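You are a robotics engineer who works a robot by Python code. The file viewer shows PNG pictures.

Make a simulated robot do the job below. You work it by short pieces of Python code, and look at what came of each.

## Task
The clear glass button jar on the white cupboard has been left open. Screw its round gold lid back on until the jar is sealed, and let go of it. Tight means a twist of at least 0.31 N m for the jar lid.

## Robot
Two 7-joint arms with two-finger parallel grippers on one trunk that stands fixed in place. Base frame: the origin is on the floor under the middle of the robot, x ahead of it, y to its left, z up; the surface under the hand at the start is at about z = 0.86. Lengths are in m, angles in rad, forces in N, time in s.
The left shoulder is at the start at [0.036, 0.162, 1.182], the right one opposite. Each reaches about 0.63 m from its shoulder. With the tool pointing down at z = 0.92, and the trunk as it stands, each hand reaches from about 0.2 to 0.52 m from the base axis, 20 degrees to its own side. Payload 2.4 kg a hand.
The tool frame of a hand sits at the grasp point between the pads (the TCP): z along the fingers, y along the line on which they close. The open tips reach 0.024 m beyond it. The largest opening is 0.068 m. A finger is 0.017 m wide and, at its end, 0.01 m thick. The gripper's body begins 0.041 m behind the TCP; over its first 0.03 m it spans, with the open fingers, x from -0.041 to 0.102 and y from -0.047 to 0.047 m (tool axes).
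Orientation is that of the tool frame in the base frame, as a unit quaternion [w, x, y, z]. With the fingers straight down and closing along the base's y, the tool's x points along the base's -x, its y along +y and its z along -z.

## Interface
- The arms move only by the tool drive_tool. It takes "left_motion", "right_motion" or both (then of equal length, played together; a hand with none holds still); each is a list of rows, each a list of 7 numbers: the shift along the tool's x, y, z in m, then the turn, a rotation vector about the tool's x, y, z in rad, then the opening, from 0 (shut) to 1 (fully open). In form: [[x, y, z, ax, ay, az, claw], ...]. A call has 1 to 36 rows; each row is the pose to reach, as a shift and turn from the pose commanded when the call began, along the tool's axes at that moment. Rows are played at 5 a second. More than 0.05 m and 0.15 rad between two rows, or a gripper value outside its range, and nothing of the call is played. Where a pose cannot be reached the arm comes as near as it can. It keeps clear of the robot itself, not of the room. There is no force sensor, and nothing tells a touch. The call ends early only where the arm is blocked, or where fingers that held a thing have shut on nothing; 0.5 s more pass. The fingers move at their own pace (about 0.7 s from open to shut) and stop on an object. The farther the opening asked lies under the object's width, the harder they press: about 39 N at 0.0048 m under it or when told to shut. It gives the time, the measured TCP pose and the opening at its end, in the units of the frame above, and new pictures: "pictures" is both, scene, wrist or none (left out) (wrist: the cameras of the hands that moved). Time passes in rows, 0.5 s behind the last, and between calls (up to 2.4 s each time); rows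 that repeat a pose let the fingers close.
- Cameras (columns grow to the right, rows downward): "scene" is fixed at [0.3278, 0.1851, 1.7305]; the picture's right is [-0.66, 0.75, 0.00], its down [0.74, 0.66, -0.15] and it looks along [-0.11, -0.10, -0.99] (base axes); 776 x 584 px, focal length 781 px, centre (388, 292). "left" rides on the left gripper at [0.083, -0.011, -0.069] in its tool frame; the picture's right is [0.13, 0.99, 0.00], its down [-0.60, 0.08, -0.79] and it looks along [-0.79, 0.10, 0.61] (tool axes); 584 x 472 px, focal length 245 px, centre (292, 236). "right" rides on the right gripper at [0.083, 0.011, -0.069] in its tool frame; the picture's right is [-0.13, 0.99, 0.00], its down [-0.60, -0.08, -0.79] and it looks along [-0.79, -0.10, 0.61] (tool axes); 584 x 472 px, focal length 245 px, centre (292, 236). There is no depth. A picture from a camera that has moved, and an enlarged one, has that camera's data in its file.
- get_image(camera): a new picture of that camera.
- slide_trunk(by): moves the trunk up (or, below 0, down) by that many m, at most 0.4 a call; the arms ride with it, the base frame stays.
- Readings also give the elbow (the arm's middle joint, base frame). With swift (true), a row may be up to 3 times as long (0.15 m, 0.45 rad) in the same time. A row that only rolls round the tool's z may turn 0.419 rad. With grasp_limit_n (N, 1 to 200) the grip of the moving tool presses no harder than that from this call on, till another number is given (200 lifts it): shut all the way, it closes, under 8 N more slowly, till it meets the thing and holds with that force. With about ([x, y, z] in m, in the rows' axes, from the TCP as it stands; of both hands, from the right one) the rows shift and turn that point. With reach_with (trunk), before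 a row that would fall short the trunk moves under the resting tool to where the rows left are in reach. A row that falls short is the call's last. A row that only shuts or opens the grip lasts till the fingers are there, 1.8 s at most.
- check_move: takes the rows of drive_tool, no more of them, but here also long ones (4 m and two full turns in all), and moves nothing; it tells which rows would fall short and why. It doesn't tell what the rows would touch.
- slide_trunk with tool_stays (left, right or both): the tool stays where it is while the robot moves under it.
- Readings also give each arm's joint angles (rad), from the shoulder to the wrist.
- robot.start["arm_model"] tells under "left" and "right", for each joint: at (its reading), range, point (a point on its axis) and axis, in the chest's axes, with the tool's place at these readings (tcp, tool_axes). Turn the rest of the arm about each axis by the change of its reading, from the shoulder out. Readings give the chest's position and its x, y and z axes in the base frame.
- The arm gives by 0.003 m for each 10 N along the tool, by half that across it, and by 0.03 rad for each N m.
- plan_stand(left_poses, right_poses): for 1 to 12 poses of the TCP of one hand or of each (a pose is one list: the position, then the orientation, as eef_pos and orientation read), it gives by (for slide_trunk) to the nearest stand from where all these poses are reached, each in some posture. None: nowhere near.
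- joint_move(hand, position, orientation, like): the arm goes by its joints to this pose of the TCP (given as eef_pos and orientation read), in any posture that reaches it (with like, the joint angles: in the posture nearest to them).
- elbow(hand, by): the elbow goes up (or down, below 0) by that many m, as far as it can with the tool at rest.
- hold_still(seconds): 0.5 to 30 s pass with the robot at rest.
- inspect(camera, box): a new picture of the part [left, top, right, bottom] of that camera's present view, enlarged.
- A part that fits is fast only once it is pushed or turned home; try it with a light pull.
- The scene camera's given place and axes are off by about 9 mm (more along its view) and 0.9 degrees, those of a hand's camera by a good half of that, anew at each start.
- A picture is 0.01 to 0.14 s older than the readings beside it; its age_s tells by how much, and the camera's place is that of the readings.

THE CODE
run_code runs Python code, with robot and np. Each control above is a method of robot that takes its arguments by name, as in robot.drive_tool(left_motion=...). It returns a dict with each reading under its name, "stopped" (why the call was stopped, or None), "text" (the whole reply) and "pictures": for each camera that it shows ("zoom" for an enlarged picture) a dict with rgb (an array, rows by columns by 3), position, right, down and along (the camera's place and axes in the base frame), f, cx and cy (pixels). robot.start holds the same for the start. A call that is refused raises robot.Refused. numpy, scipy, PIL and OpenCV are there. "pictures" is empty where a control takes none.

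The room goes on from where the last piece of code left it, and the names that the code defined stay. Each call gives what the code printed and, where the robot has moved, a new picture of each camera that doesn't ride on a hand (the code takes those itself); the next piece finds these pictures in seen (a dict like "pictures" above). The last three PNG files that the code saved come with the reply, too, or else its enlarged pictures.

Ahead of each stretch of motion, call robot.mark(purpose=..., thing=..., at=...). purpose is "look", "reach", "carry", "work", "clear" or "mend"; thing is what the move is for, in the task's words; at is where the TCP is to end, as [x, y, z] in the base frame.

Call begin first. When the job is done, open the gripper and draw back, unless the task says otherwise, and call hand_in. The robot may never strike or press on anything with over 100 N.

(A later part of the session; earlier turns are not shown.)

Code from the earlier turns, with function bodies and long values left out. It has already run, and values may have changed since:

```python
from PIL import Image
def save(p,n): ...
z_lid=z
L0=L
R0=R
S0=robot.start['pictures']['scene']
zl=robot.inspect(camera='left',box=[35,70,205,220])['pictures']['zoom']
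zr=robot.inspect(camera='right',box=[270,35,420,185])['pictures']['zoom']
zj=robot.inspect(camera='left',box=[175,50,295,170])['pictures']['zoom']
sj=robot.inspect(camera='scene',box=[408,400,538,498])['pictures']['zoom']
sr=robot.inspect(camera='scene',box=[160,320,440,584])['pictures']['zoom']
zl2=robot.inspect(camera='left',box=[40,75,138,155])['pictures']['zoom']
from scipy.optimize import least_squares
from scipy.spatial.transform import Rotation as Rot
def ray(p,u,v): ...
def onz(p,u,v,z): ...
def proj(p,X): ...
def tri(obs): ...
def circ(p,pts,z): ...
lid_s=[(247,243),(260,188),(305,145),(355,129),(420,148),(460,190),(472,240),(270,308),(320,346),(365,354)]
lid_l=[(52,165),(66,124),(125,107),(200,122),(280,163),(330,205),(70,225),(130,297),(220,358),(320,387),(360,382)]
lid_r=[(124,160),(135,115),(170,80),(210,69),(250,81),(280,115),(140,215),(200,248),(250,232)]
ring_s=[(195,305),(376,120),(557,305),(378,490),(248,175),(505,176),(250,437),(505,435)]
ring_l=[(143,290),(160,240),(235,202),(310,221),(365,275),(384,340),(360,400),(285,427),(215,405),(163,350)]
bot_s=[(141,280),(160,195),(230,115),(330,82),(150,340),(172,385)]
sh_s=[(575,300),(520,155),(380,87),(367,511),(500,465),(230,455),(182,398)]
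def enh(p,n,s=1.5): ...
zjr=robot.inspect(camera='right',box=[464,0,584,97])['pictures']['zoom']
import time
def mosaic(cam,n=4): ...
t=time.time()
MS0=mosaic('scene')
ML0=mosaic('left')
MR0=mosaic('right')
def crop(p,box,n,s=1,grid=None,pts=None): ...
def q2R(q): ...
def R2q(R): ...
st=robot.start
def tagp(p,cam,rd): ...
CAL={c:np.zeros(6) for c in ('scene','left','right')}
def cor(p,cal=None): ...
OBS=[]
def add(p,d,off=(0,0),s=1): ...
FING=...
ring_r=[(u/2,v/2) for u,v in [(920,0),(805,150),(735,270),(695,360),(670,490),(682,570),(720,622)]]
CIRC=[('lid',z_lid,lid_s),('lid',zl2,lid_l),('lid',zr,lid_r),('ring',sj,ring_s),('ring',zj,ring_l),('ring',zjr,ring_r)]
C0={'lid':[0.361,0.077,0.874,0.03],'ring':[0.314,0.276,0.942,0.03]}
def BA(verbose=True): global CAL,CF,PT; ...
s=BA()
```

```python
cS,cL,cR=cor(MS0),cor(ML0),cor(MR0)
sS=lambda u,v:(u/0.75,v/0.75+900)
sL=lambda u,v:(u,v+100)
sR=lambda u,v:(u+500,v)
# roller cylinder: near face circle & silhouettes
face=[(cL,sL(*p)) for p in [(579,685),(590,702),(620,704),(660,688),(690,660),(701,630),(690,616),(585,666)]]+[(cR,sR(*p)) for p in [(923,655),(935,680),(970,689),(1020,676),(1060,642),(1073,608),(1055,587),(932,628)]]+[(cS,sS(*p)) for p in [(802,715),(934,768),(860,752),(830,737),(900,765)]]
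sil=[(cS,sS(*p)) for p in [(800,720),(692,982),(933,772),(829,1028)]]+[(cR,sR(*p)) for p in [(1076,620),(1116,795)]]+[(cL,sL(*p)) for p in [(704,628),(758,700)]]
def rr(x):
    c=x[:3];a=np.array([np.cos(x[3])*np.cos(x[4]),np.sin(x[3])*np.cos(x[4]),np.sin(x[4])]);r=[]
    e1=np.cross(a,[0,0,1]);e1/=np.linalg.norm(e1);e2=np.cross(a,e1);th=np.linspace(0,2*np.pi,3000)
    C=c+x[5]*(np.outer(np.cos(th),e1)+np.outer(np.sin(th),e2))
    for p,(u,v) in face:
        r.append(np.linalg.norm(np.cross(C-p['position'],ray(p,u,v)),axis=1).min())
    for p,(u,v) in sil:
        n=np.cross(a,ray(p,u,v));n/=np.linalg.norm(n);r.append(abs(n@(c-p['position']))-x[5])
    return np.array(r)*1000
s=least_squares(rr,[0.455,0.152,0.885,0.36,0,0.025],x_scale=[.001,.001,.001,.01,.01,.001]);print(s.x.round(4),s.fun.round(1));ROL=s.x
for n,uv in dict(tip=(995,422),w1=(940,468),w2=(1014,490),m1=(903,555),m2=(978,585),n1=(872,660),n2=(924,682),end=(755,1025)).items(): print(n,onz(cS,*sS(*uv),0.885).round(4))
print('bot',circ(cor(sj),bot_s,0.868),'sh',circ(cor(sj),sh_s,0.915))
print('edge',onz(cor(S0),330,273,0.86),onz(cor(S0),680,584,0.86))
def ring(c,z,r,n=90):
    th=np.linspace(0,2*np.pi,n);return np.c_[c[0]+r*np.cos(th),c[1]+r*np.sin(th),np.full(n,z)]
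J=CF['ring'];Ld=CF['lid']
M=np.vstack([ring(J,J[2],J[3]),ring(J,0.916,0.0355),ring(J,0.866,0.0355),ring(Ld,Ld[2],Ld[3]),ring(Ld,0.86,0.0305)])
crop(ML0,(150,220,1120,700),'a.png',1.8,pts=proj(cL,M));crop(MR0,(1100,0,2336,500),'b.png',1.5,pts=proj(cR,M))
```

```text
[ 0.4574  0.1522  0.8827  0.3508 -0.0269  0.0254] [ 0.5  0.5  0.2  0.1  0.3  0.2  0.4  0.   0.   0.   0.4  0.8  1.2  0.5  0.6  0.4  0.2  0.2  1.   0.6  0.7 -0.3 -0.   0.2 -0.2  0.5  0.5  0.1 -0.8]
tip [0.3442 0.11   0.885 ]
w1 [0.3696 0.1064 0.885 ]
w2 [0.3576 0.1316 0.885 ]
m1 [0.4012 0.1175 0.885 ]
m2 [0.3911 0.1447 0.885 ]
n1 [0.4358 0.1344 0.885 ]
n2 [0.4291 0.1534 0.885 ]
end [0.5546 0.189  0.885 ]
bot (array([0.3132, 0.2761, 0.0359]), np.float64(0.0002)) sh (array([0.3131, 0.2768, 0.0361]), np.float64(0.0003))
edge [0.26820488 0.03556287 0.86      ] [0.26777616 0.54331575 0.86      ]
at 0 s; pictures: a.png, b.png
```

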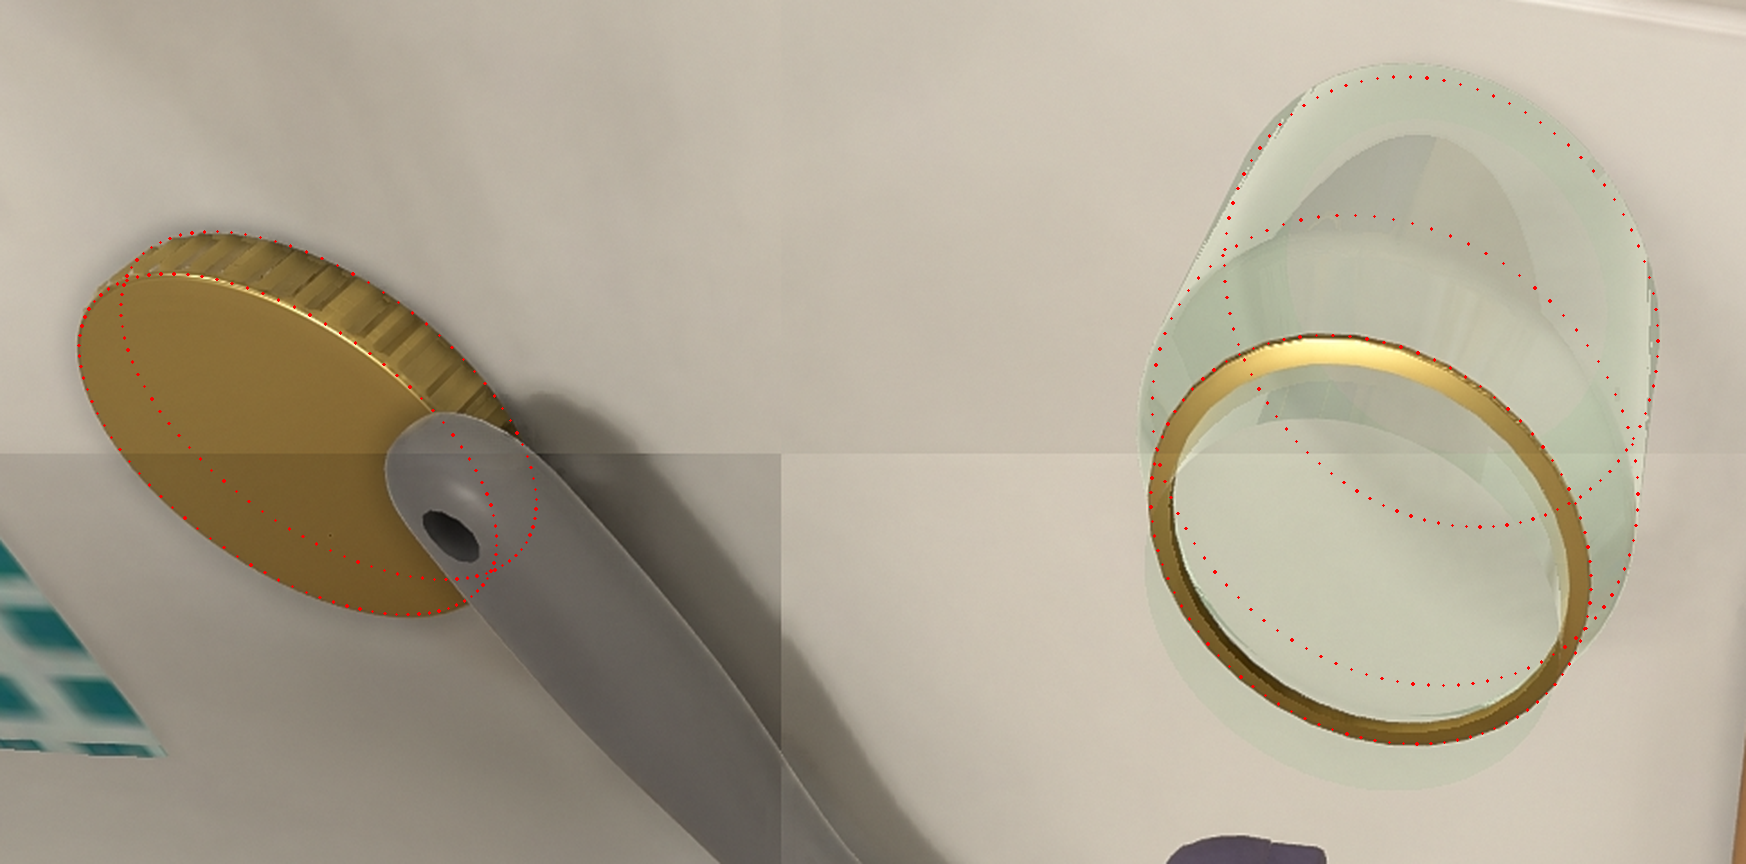

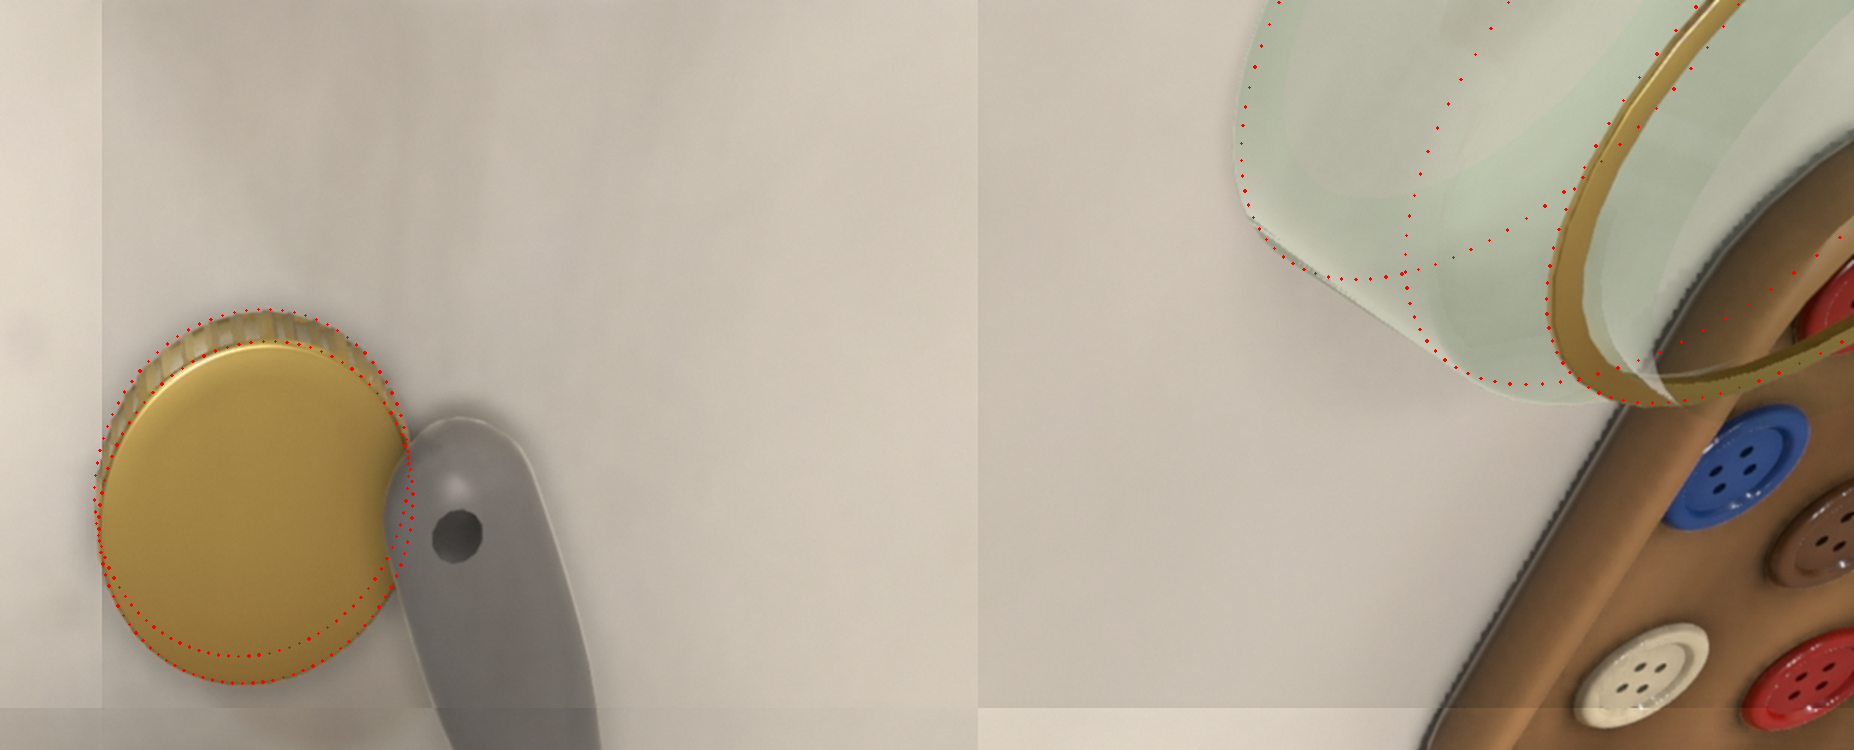

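```python
from scipy.interpolate import CubicSpline, PchipInterpolator
from scipy.spatial.transform import Slerp
AM=st['arm_model'];last=st
CMD={h:[np.array(st[h+'_eef_pos']),q2R(st[h+'_orientation']),1.0] for h in('left','right')}
def fk(h,q,rd=None):
    rd=rd or last;m=AM[h];R=np.eye(3);t=np.zeros(3);pts=[]
    for i in range(7):
        a=np.array(m['axis'][i]);a/=np.linalg.norm(a);p=np.array(m['point'][i]);pts.append(R@p+t)
        Ri=Rot.from_rotvec(a*(q[i]-m['at'][i])).as_matrix();t=R@(p-Ri@p)+t;R=R@Ri
    C=np.array(rd['chest axes']).T;c=np.array(rd['chest position'])
    return c+C@(R@np.array(m['tcp'])+t),C@R@np.array(m['tool_axes']).T,[c+C@p for p in pts]
def ik(h,p,R,q0):
    rg=np.array(AM[h]['range']);q0=np.array(q0)
    def f(q):
        a,b,_=fk(h,q);return np.r_[(a-p)*100,Rot.from_matrix(b.T@R).as_rotvec()*20,(q-q0)*0.05]
    s=least_squares(f,np.clip(q0,rg[:,0]+1e-3,rg[:,1]-1e-3),bounds=(rg[:,0],rg[:,1]));return s.x,np.abs(s.fun[:6]).max()
def Rdown(az): # tool x azimuth in degrees
    a=np.radians(az);x=np.array([np.cos(a),np.sin(a),0]);z=np.array([0,0,-1.]);return np.c_[x,np.cross(z,x),z]
def Rside(phi,t):
    phi,t=np.radians([phi,t]);d=np.array([np.cos(phi),np.sin(phi),0]);U=np.array([0,0,1.])
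    z=d*np.cos(t)-U*np.sin(t);x=-d*np.sin(t)-U*np.cos(t);return np.c_[x,np.cross(z,x),z]
def rows(h,poses):
    p0,R0_,_=CMD[h]
    return [[*map(float,R0_.T@(p-p0)),*map(float,Rot.from_matrix(R0_.T@R).as_rotvec()),float(g)] for p,R,g in poses]
def ease(n): 
    s=np.arange(1,n+1)/n;return s*s*(3-2*s)
def bez(P,s):
    P=[np.array(p,float) for p in P]
    while len(P)>1: P=[a*(1-s)+b*s for a,b in zip(P,P[1:])]
    return P[0]
def path(h,ctrl,R,n,g=None,frm=None):
    p0,R0_,g0=frm or CMD[h];g=g0 if g is None else g;rv=Rot.from_matrix(R0_.T@R).as_rotvec()
    return [(bez([p0]+list(ctrl),s),R0_@Rot.from_rotvec(rv*s).as_matrix(),g0+(g-g0)*s) for s in ease(n)]
def rep(r):
    print('t',r['time'],'stopped',r['stopped'],'chest',r['chest position'])
    for h in('left','right'):
        p=np.array(r[h+'_eef_pos']);R=q2R(r[h+'_orientation'])
        print(h,p,'err mm',((p-CMD[h][0])*1000).round(1),'rot err(base)',Rot.from_matrix(R@CMD[h][1].T).as_rotvec().round(4),'gap',r[h+'_finger_gap'],'q',r[h+'_joint angles'])
def go(left=None,right=None,**kw):
    global last
    a={}
    if left: a['left_motion']=rows('left',left)
    if right: a['right_motion']=rows('right',right)
    r=robot.drive_tool(**a,**kw);last=r
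    if left: CMD['left']=list(left[-1])
    if right: CMD['right']=list(right[-1])
    rep(r)
    if r['stopped']: print(r['text'])
    return r
for h in('left','right'): print(fk(h,st[h+'_joint angles'])[:2])
Jc=CF['ring'][:2].copy();Lc=CF['lid'][:2].copy()
PHI=45;RH=Rside(PHI,25);dH=np.array([np.cos(np.radians(PHI)),np.sin(np.radians(PHI)),0])
hold=np.r_[Jc,0.897]-0.037*dH;pre=hold-0.03*dH+[0,0,0.012]
pr=path('right',[[0.27,0.12,1.05],pre-0.03*dH+[0,0,0.04],pre],RH,16)
q=st['right_joint angles']
for p,R,g in pr[1::2]+[(hold,RH,1)]:
    q,e=ik('right',p,R,q);P=fk('right',q)[2];print(p.round(3),q.round(2),round(e,3),'elb',P[3].round(3),'wr',P[5].round(3),'cam',(p+R@[0.088,0.011,-0.07]).round(3))
print(robot.check_move(right_motion=rows('right',pr+[(hold,RH,1)]))['text'])
q=st['left_joint angles']
for p,az in [((0.32,0.2,1.05),225),((*Lc,0.94),270),((*Lc,0.886),270),((*Jc,0.97),270),((*Jc,0.97),320),((*Jc,0.97),340)]:
    q,e=ik('left',np.array(p),Rdown(az),q);P=fk('left',q)[2];print(np.round(p,3),az,q.round(2),round(e,3),'elb',P[3].round(3))
```

```text
(array([0.25222784, 0.33188071, 1.1093044 ]), array([[-0.99992288, -0.00281227,  0.00536034],
       [-0.00276037,  1.00000912,  0.00187714],
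       [-0.00535493,  0.00187145, -0.99993289]]))
(array([0.31815607, 0.05175605, 1.11281691]), array([[-0.99996351,  0.00006375,  0.00416398],
       [ 0.00018164,  1.00001229,  0.00425666],
       [-0.00416332,  0.00418542, -0.99997591]]))
[0.316 0.063 1.102] [ 1.82  0.08 -1.44  1.58 -1.42  1.69 -1.66] 0.0 elb [ 0.271 -0.156  1.231] wr [0.308 0.06  1.268] cam [0.224 0.07  1.168]
[0.3   0.087 1.079] [ 1.79  0.05 -1.48  1.72 -1.57  1.58 -1.57] 0.0 elb [ 0.272 -0.148  1.222] wr [0.273 0.073 1.243] cam [0.201 0.083 1.134]
[0.281 0.121 1.044] [ 1.74 -0.04 -1.58  1.84 -1.84  1.46 -1.46] 0.0 elb [ 0.272 -0.126  1.206] wr [0.229 0.092 1.199] cam [0.176 0.102 1.08 ]
[0.267 0.158 1.002] [ 1.66 -0.17 -1.75  1.87 -2.2   1.36 -1.34] 0.0 elb [ 0.267 -0.096  1.182] wr [0.191 0.109 1.141] cam [0.16  0.124 1.015]
[0.259 0.191 0.962] [ 1.55 -0.3  -1.95  1.79 -2.56  1.29 -1.25] 0.0 elb [ 0.255 -0.068  1.154] wr [0.166 0.121 1.079] cam [0.157 0.144 0.951]
[0.26  0.214 0.932] [ 1.45 -0.39 -2.13  1.66 -2.86  1.22 -1.17] 0.0 elb [ 0.243 -0.052  1.13 ] wr [0.156 0.125 1.027] cam [0.167 0.157 0.9  ]
[0.264 0.226 0.914] [ 1.47 -0.4  -2.16  1.59 -2.86  1.11 -1.23] 2.546 elb [ 0.242 -0.049  1.132] wr [0.169 0.129 1.02 ] cam [0.181 0.164 0.869]
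[0.266 0.229 0.909] [ 1.47 -0.4  -2.16  1.57 -2.86  1.07 -1.27] 3.53 elb [ 0.242 -0.049  1.132] wr [0.175 0.13  1.019] cam [0.187 0.165 0.859]
[0.287 0.25  0.897] [ 1.36 -0.4  -2.11  1.36 -2.86  0.91 -1.42] 3.836 elb [ 0.235 -0.048  1.112] wr [0.201 0.146 1.009] cam [0.208 0.187 0.847]
right hand would fall short: row 13, 14, 15, 16, 17 (row 13: joint 2, 5 at its end (1 is at the shoulder); short by 0.01 m and 0.07 rad; another posture of the arm reaches the last pose; with reach_with the robot looks for a place from which the rows are in reach)
[0.32 0.2  1.05] 225 [-0.48  2.54  0.29  2.02  2.24 -0.89  1.42] 0.0 elb [0.161 0.291 1.342]
[0.359 0.08  0.94 ] 270 [-1.15  2.57  0.84  1.89  1.7  -0.89  2.75] 2.157 elb [0.24  0.276 1.239]
[0.359 0.08  0.886] 270 [-1.15  2.57  0.67  1.93  1.61 -0.68  2.79] 3.753 elb [0.239 0.279 1.236]
[0.314 0.276 0.97 ] 270 [-0.8   2.04  0.47  1.94  1.71 -1.05  2.2 ] 0.0 elb [0.142 0.37  1.242]
[0.314 0.276 0.97 ] 320 [-0.67  2.26  0.18  1.94  1.91 -0.81  3.  ] 0.0 elb [0.159 0.343 1.281]
[0.314 0.276 0.97 ] 340 [-0.65  2.57 -0.08  1.92  2.4  -0.53  3.  ] 0.359 elb [0.185 0.294 1.317]
at 0 s; pictures: scene
```

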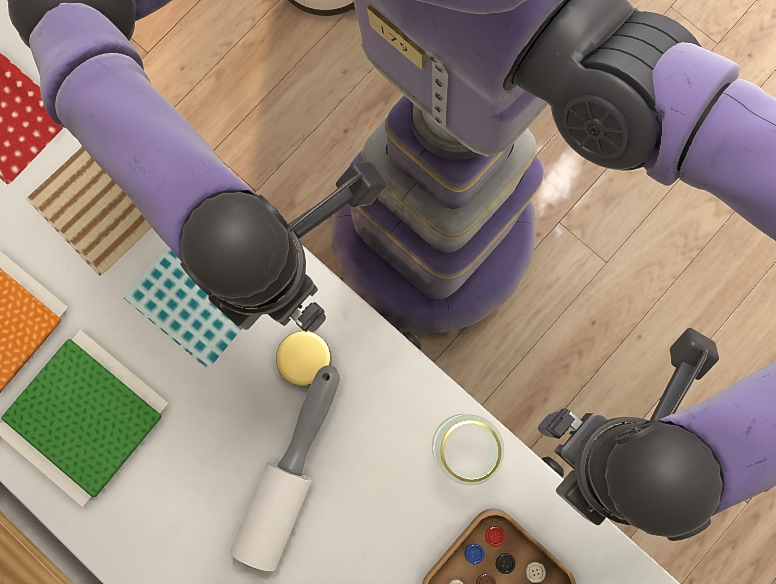

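```python
def ikm(h,p,R,q0,w=1.0):
    rg=np.array(AM[h]['range']);q0=np.array(q0)
    def f(q):
        a,b,_=fk(h,q);m=np.minimum(q-rg[:,0],rg[:,1]-q)
        return np.r_[(a-p)*300,Rot.from_matrix(b.T@R).as_rotvec()*60,(q-q0)*0.02,w*np.maximum(0,0.5-m)**2]
    s=least_squares(f,np.clip(q0,rg[:,0]+1e-3,rg[:,1]-1e-3),bounds=(rg[:,0],rg[:,1]),max_nfev=60)
    return s.x,np.abs(s.fun[:6]).max(),np.minimum(s.x-rg[:,0],rg[:,1]-s.x).min()
for dz in (0,-0.05,-0.1):
  for phi in (45,55,65):
    for t in (25,35):
        d=np.array([np.cos(np.radians(phi)),np.sin(np.radians(phi)),0]);o=[]
        for back in (0.037,0.06):
            q,e,m=ikm('right',np.r_[Jc,0.905-dz]-back*d,Rside(phi,t),[1.55,-0.3,-1.95,1.6,-2.56,1.2,-1.25]);o.append((round(e,2),round(m,2)))
        print(dz,phi,t,[(float(a),float(b)) for a,b in o],q.round(2))
pl=path('left',[[0.33,0.2,1.08],[*Lc,1.02],[*Lc,0.93]],Rdown(270),18)+[(np.r_[Lc,0.886],Rdown(270),1)]
print(robot.check_move(left_motion=rows('left',pl))['text'])
```

```text
0 45 25 [(10.74, 0.0), (10.94, 0.0)] [ 1.44 -0.4  -2.16  1.52 -2.86  1.03 -1.3 ]
0 45 35 [(2.19, 0.0), (2.2, 0.0)] [ 1.37 -0.4  -2.14  1.47 -2.86  1.02 -1.36]
0 55 25 [(10.99, 0.0), (11.86, 0.0)] [ 1.52 -0.4  -2.21  1.5  -2.86  0.84 -1.31]
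0 55 35 [(1.73, 0.0), (3.0, 0.0)] [ 1.52 -0.4  -2.25  1.49 -2.86  0.79 -1.28]
0 65 25 [(0.98, 0.0), (1.39, 0.0)] [ 0.51 -0.06 -1.21  1.48 -2.86  0.57 -3.  ]
0 65 35 [(0.01, 0.05), (0.01, 0.01)] [ 0.79 -0.06 -1.47  1.49 -2.85  0.75 -2.61]
-0.05 45 25 [(5.72, 0.0), (5.71, 0.0)] [ 1.58 -0.4  -2.11  1.65 -2.86  1.12 -1.22]
-0.05 45 35 [(0.0, 0.02), (0.0, 0.04)] [ 1.46 -0.36 -2.02  1.61 -2.81  1.12 -1.42]
-0.05 55 25 [(6.62, 0.0), (7.26, 0.0)] [ 1.71 -0.4  -2.18  1.66 -2.86  0.92 -1.17]
-0.05 55 35 [(0.01, 0.05), (0.01, 0.01)] [ 1.45 -0.23 -1.99  1.66 -2.85  0.92 -1.58]
-0.05 65 25 [(0.7, 0.0), (0.95, 0.0)] [ 0.52 -0.09 -1.14  1.66 -2.86  0.78 -3.  ]
-0.05 65 35 [(0.0, 0.15), (0.0, 0.11)] [ 1.11 -0.05 -1.64  1.65 -2.76  0.82 -2.3 ]
-0.1 45 25 [(0.51, 0.0), (0.28, 0.0)] [ 1.71 -0.4  -2.06  1.75 -2.86  1.18 -1.16]
-0.1 45 35 [(0.0, 0.05), (0.0, 0.09)] [ 1.53 -0.32 -1.84  1.72 -2.7   1.2  -1.55]
-0.1 55 25 [(2.28, 0.0), (2.91, 0.0)] [ 1.93 -0.4  -2.16  1.79 -2.86  0.92 -1.01]
-0.1 55 35 [(0.0, 0.16), (0.0, 0.16)] [ 1.55 -0.2  -1.84  1.76 -2.7   0.99 -1.69]
-0.1 65 25 [(0.01, 0.02), (0.01, 0.0)] [ 0.82 -0.04 -1.31  1.79 -2.86  0.9  -2.62]
-0.1 65 35 [(0.0, 0.25), (0.0, 0.25)] [ 1.4  -0.07 -1.71  1.75 -2.62  0.85 -2.1 ]
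left hand would fall short: row 11, 12, 13, 14, 15, 16, 17, 18, 19 (row 11: the arm would meet the other arm; short by 0.025 m and 0.122 rad; another posture of the arm reaches the last pose; with reach_with the robot looks for a place from which the rows are in reach)
at 0 s; pictures: scene
```

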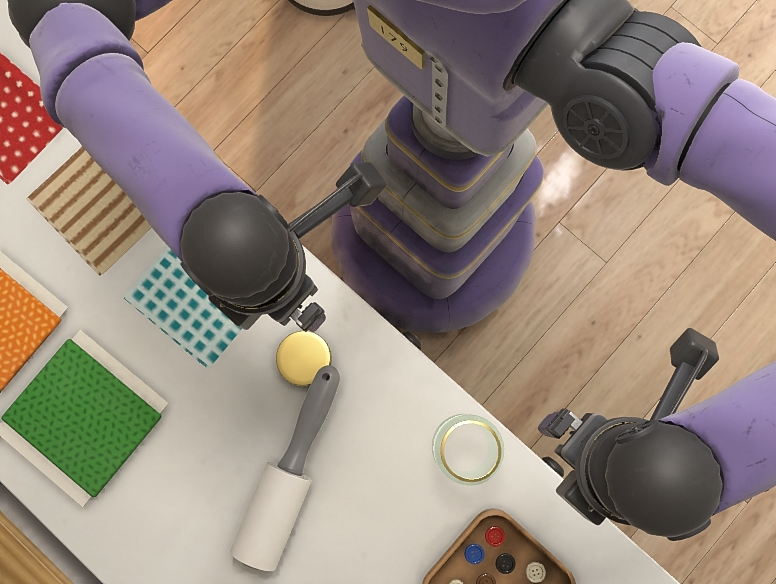

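```python
for dz in (-0.12,-0.14):
  for phi in (40,45,50,55):
    for t in (26,30):
        d=np.array([np.cos(np.radians(phi)),np.sin(np.radians(phi)),0]);o=[]
        for back in (0.037,0.06):
            q,e,m=ikm('right',np.r_[Jc,0.892-dz]-back*d,Rside(phi,t),[1.55,-0.3,-1.95,1.6,-2.56,1.2,-1.25]);o.append((round(e,2),round(m,2)))
        print(dz,phi,t,[(float(a),float(b)) for a,b in o],q.round(2))
PHI=48;RH=Rside(PHI,30);dH=np.array([np.cos(np.radians(PHI)),np.sin(np.radians(PHI)),0])
hold=np.r_[Jc,0.892]-0.037*dH
PO=lambda p,R:[*map(float,p),*map(float,R2q(R))]
print(robot.plan_stand(right_poses=[PO(hold,RH),PO(hold-0.025*dH,RH)],left_poses=[PO([*Lc,0.886],Rdown(270)),PO([*Jc,0.97],Rdown(320)),PO([*Jc,0.97],Rdown(225)),PO([*Jc,0.97],Rdown(30)),PO([*Jc,1.03],Rdown(30))])['text'])
for p,az in [((*Lc,0.886),270),((*Jc,0.97),270),((*Jc,0.97),320),((*Jc,0.97),20),((*Jc,1.02),180)]:
    q0=np.array(st['left_joint angles']);q0[6]+=np.radians(az-180)
    q,e,m=ikm('left',np.array(p)+[0,0,0.13],Rdown(az),q0);print(az,q.round(2),round(e,2),round(m,2))
crop(MS0,(600,500,1700,1450),'a.png');crop(MS0,(2050,1250,3104,2250),'b.png')
```

```text
-0.12 40 26 [(0.36, 0.0), (0.01, 0.0)] [ 1.57 -0.4  -1.94  1.72 -2.85  1.32 -1.31]
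-0.12 40 30 [(0.0, 0.0), (0.0, 0.01)] [ 1.58 -0.39 -1.9   1.71 -2.76  1.3  -1.38]
-0.12 45 26 [(0.01, 0.01), (0.01, 0.02)] [ 1.69 -0.37 -2.01  1.77 -2.84  1.19 -1.23]
-0.12 45 30 [(0.0, 0.04), (0.0, 0.06)] [ 1.63 -0.34 -1.93  1.75 -2.77  1.19 -1.38]
-0.12 50 26 [(0.01, 0.0), (0.02, 0.0)] [ 1.84 -0.38 -2.1   1.8  -2.86  1.05 -1.08]
-0.12 50 30 [(0.0, 0.08), (0.0, 0.07)] [ 1.66 -0.28 -1.94  1.78 -2.8   1.08 -1.4 ]
-0.12 55 26 [(1.05, 0.0), (1.87, 0.0)] [ 1.87 -0.34 -2.1   1.8  -2.86  0.93 -1.12]
-0.12 55 30 [(0.0, 0.07), (0.01, 0.04)] [ 1.61 -0.2  -1.91  1.8  -2.82  0.98 -1.52]
-0.14 40 26 [(0.0, 0.0), (0.0, 0.0)] [ 1.66 -0.4  -1.9   1.75 -2.78  1.33 -1.31]
-0.14 40 30 [(0.0, 0.0), (0.0, 0.02)] [ 1.61 -0.38 -1.83  1.74 -2.72  1.33 -1.43]
-0.14 45 26 [(0.0, 0.03), (0.0, 0.05)] [ 1.72 -0.35 -1.94  1.8  -2.8   1.21 -1.28]
-0.14 45 30 [(0.0, 0.06), (0.0, 0.08)] [ 1.65 -0.32 -1.86  1.78 -2.73  1.22 -1.44]
-0.14 50 26 [(0.01, 0.04), (0.01, 0.03)] [ 1.75 -0.29 -1.96  1.83 -2.83  1.09 -1.29]
-0.14 50 30 [(0.0, 0.11), (0.0, 0.12)] [ 1.68 -0.26 -1.88  1.81 -2.74  1.1  -1.46]
-0.14 55 26 [(0.01, 0.01), (0.28, 0.0)] [ 1.83 -0.26 -2.01  1.84 -2.86  0.95 -1.24]
-0.14 55 30 [(0.0, 0.13), (0.0, 0.11)] [ 1.65 -0.19 -1.86  1.83 -2.76  1.   -1.56]
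by: 0.0
270 [-1.15  2.57  1.12  1.82  1.8  -1.23  2.71] 1.99 0.0
270 [-0.36  2.1   0.46  1.89  2.02 -1.41  2.08] 0.0 0.47
320 [-0.23  2.34  0.15  1.89  2.24 -1.17  2.81] 0.0 0.2
20 [-0.36  2.1   0.45  1.89  2.02 -1.4  -2.28] 0.0 0.47
180 [-0.3   2.14  0.54  1.79  2.11 -1.55  0.47] 0.0 0.42
at 0 s; pictures: scene, a.png, b.png
```

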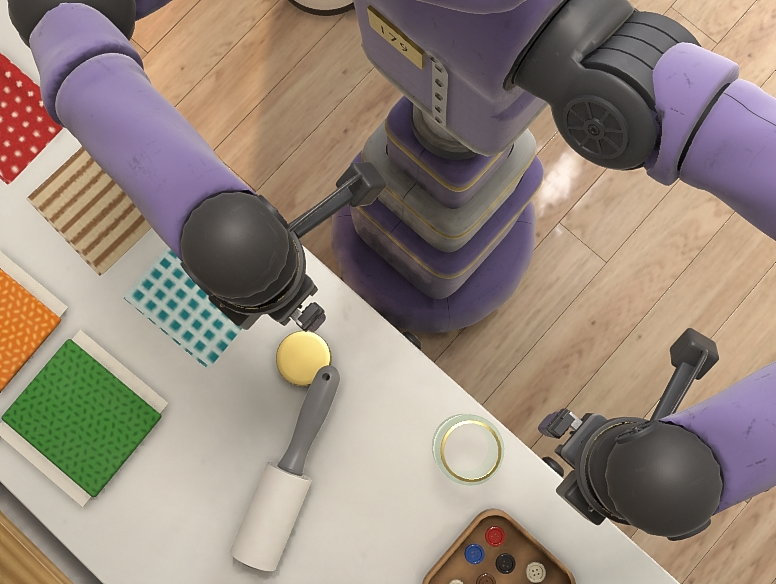

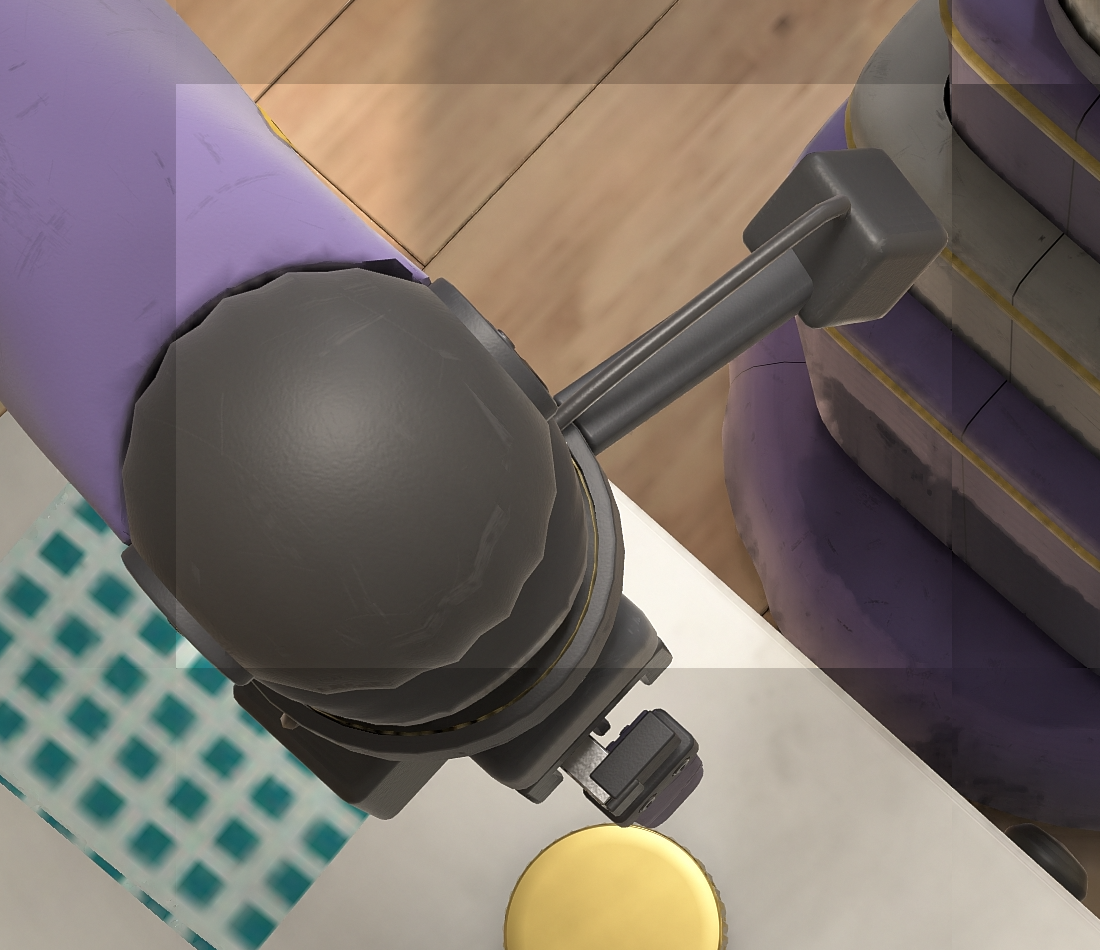

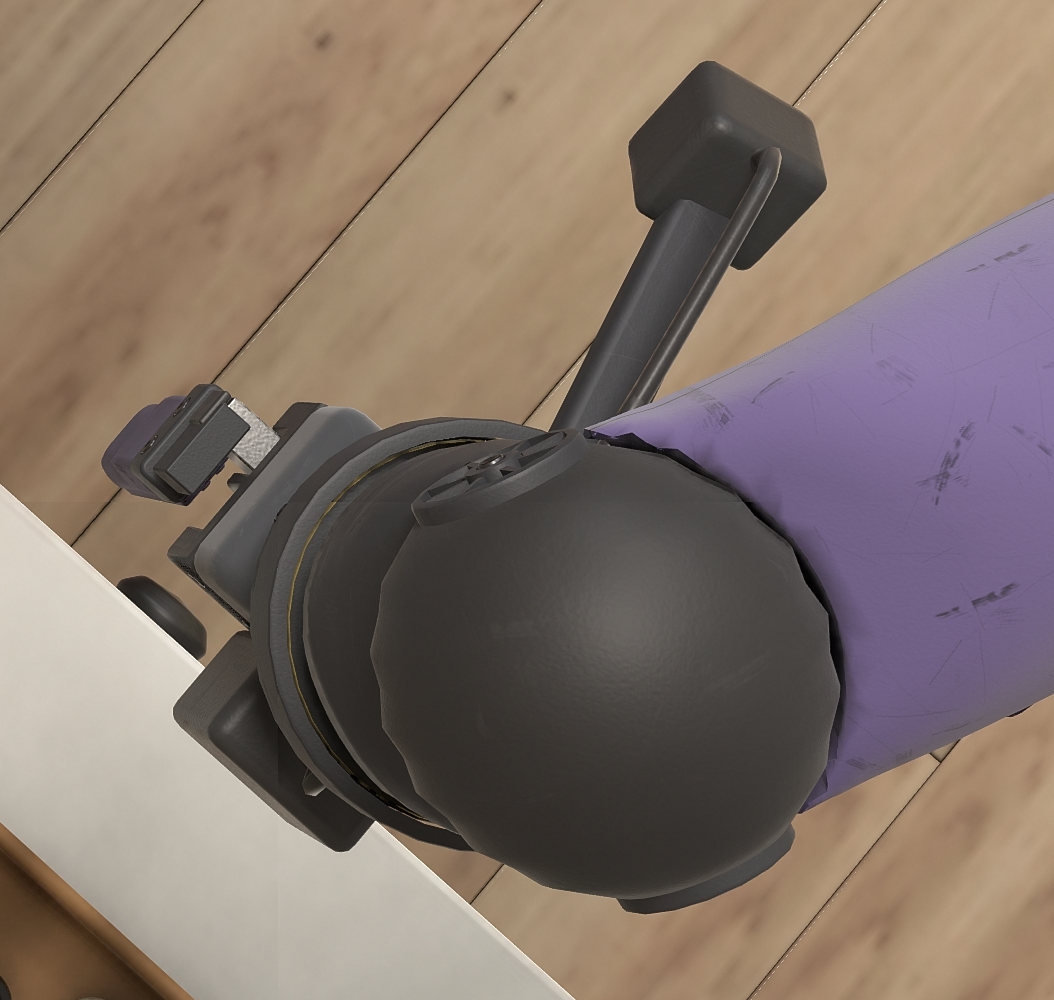

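```python
robot.mark(purpose='reach',thing='button jar',at=[0.322,0.055,0.98])
r=robot.slide_trunk(by=-0.13);last=r;print(r['text'])
for h in('left','right'): CMD[h][0]=CMD[h][0]+[0,0,-0.13]
rep(r)
def mos(cam,rd=None,n=4):
    return tagp(mosaic(cam,n),cam,rd or last)
ML1=mos('left');MR1=mos('right')
crop(ML1,(0,0,1800,1200),'a.png');crop(MR1,(500,0,2336,1300),'b.png')
```

```text
time: 2.2
left_eef_pos: [0.2565, 0.3353, 0.9775]
left_orientation: [0.0, -0.001, 1.0, 0.0]
left_finger_gap: 0.0681
left_joint angles: [0.675, 1.909, -0.335, 2.086, 1.932, -1.618, 0.382]
left_elbow: [0.0366, 0.3931, 1.1252]
right_eef_pos: [0.3222, 0.056, 0.9808]
right_orientation: [0.0, -0.001, 1.0, 0.001]
right_finger_gap: 0.0682
right_joint angles: [1.84, 0.099, -1.319, 1.63, -1.421, 1.822, -1.576]
right_elbow: [0.2934, -0.1622, 1.0888]
trunk travel left (down, up): [-0.266, 0.583]
chest position: [0.0372, 0.0019, 1.0544]
chest axes: [[0.9902, -0.0003, -0.1396], [0.0, 1.0, -0.0023], [0.1396, 0.0023, 0.9902]]
t 2.2 stopped None chest [0.0372, 0.0019, 1.0544]
left [0.2565 0.3353 0.9775] err mm [0.3 1.7 1.3] rot err(base) [-0.002 -0.     0.002] gap 0.0681 q [0.675, 1.909, -0.335, 2.086, 1.932, -1.618, 0.382]
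right [0.3222 0.056  0.9808] err mm [-0.1  1.1  0.7] rot err(base) [0. 0. 0.] gap 0.0682 q [1.84, 0.099, -1.319, 1.63, -1.421, 1.822, -1.576]
at 2 s; pictures: scene, a.png, b.png
```

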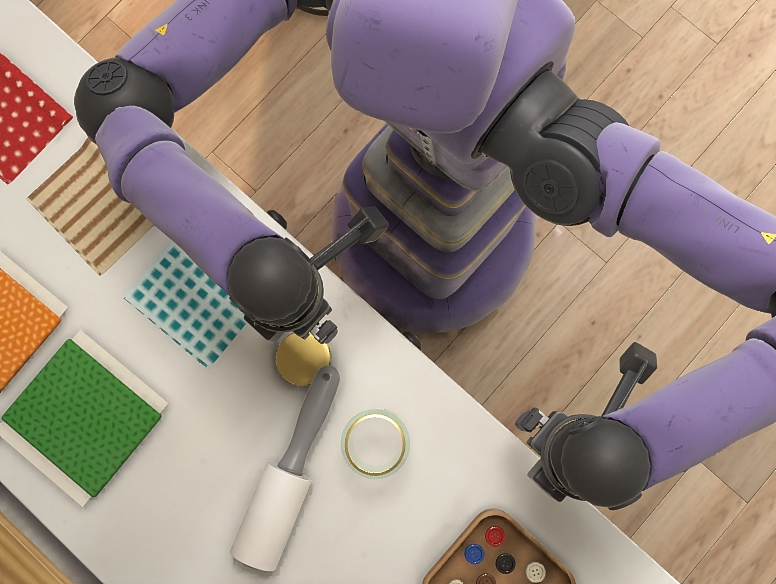

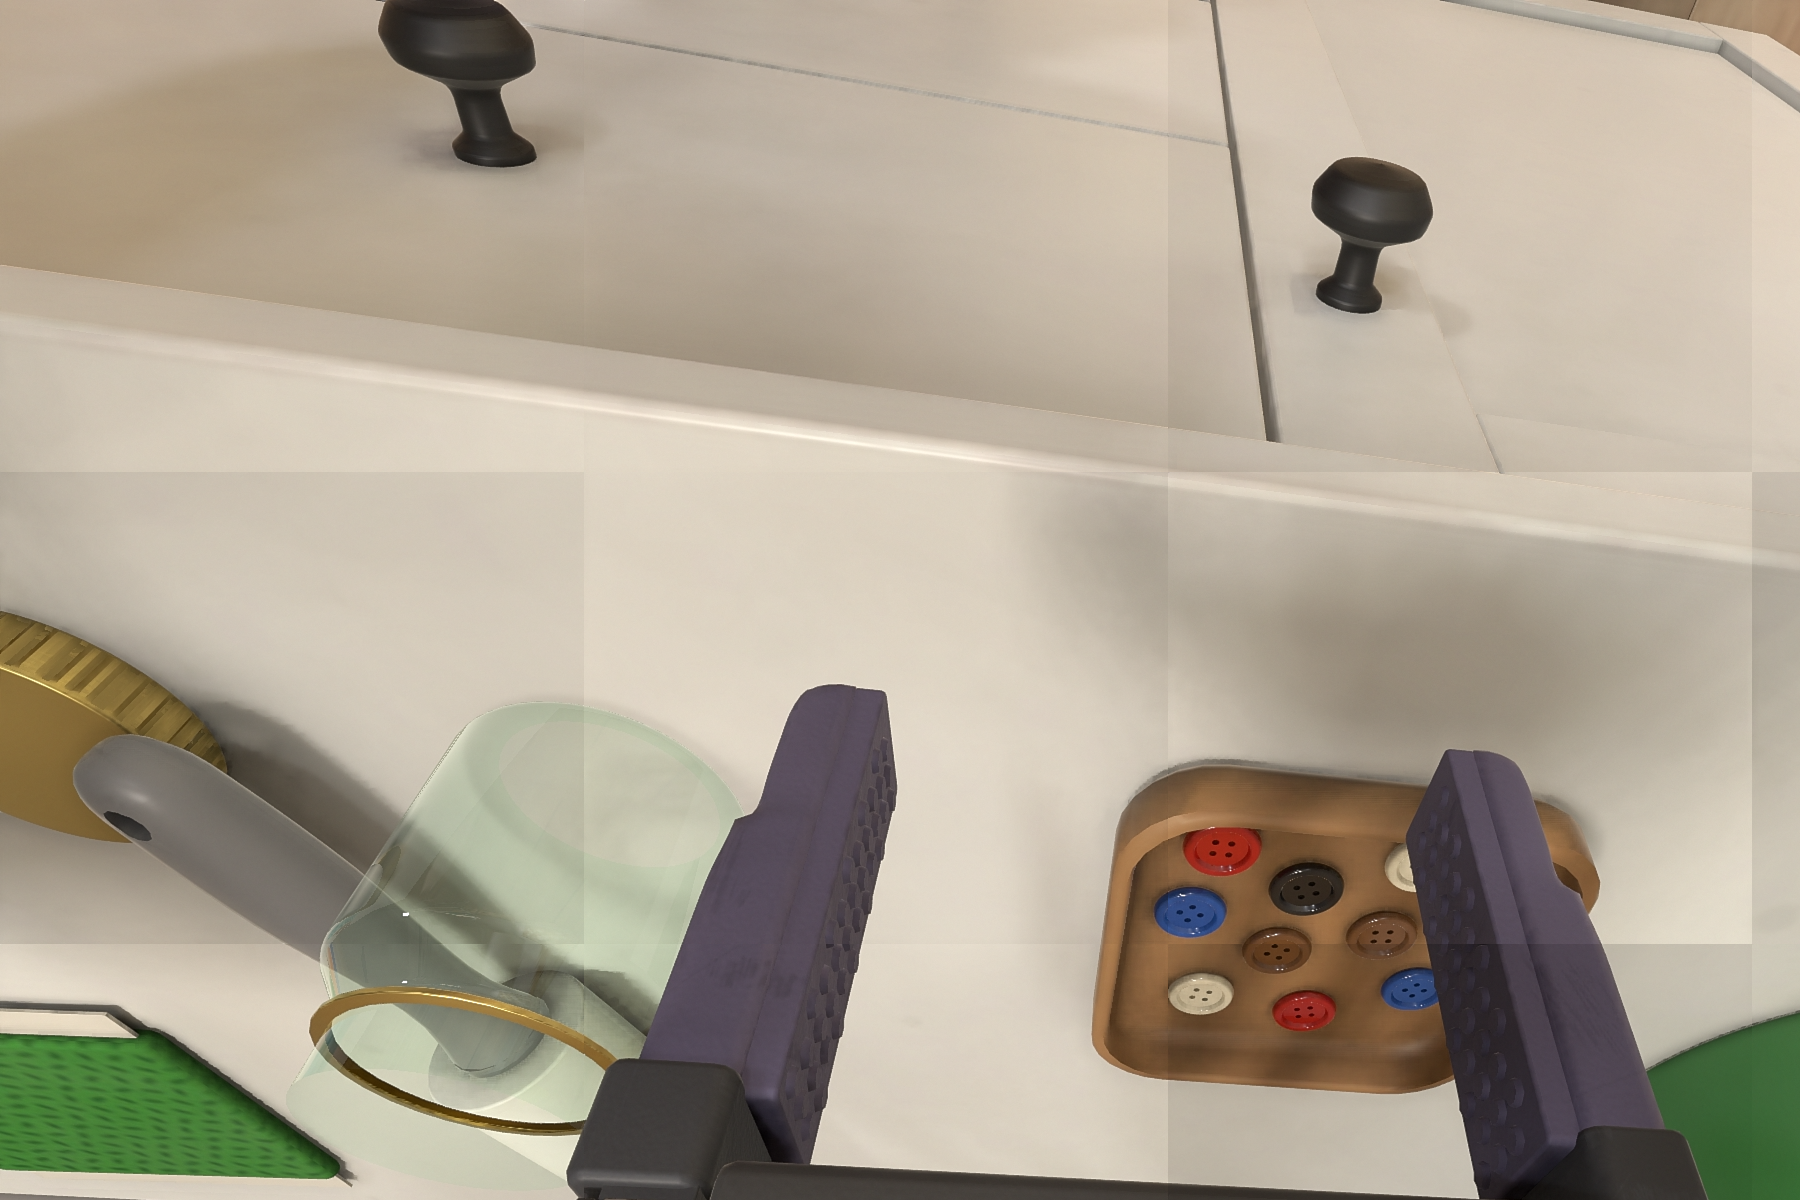

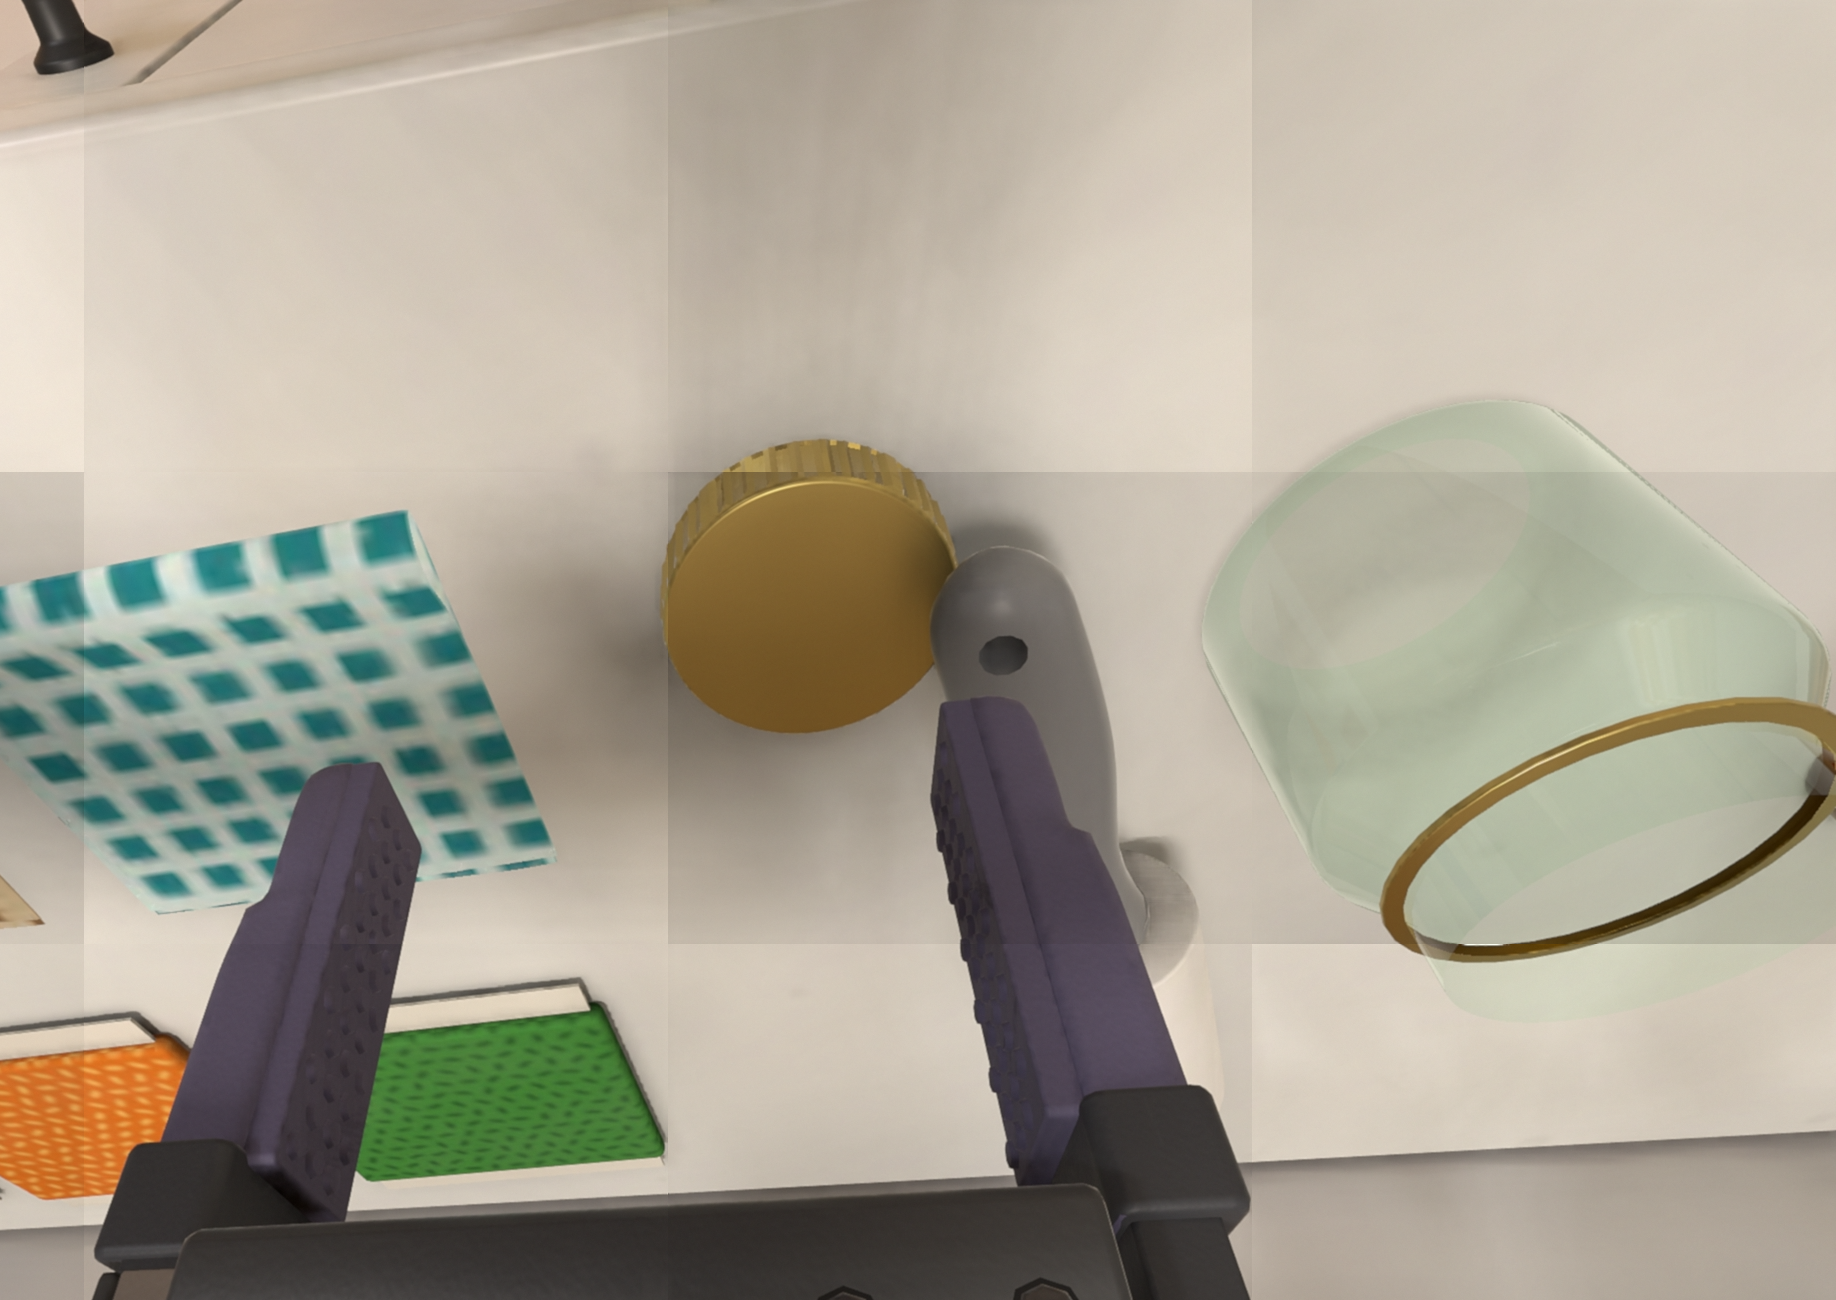

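```python
add(ML1,dict(red1=(1222.5,849),blue1=(1190,913),black=(1306,889),white2=(1201,994),red2=(1304.5,1011),hole=(128,826),gb1=(116,1006),gb2=(350,1183)))
add(MR1,dict(hole=(1003.5,655),cl1=(556,862),cl2=(157,914),gb1=(580,980),gb2=(664,1164),ob=(141,1013),sc=(45,924)),(500,0))
CIRC.append(('lid',MR1,[sR(*p) for p in [(667,622),(685,555),(745,500),(825,478),(900,500),(940,545),(700,700),(795,733),(880,710),(925,672)]]))
CIRC.append(('ring2',MR1,[sR(*p) for p in [(1381,908),(1410,850),(1500,779),(1620,720),(1750,697),(1410,950),(1480,962),(1620,938),(1750,872)]]))
CIRC.append(('ring2',ML1,[(310,1025),(335,997),(400,987),(500,1000),(580,1032),(350,1075),(440,1116),(550,1135)]))
C0['ring2']=[0.37,0.195,0.94,0.03]
s=BA()
sj2=tagp(robot.inspect(camera='scene',box=[310,394,440,492])['pictures']['zoom'],'scene',last);save(sj2,'a.png')
print(proj(cor(sj2),CF['ring2'][:3]))
```

```text
cost 69.73961068936748 211 max 7.559812083314892 fg [0.0077 0.0238 0.0335]
scene [-0.0066  0.0017 -0.0065 -0.0177 -0.0018 -0.0156]
left [-0.0016 -0.0008 -0.0009 -0.002   0.0213  0.0002]
right [ 0.0014 -0.0042  0.0043 -0.0013  0.0074  0.0062]
black [0.3781 0.3947 0.8612]
blue1 [0.3931 0.3633 0.8618]
cl1 [0.4451 0.0103 0.8536]
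cl2 [ 0.4541 -0.1183  0.8503]
gb1 [0.5049 0.005  0.8524]
gb2 [0.6468 0.0148 0.8548]
hole [0.3614 0.1172 0.8894]
ob [ 0.5052 -0.1566  0.8502]
red1 [0.3641 0.3675 0.8618]
red2 [0.4408 0.411  0.8609]
sc [ 0.4537 -0.155   0.8505]
white1 [0.3626 0.425  0.8616]
white2 [0.4349 0.3741 0.8615]
lid [0.3641 0.0823 0.8678 0.0298] [0.002  0.0008 0.0022 0.0002]
ring [0.3159 0.2788 0.9359 0.0307] [0.002  0.0007 0.0022 0.0002]
ring2 [0.3759 0.2043 0.9367 0.0311] [0.002  0.0008 0.0021 0.0002]
[[393.94955798 303.31085214]]
at 2 s; pictures: a.png
```

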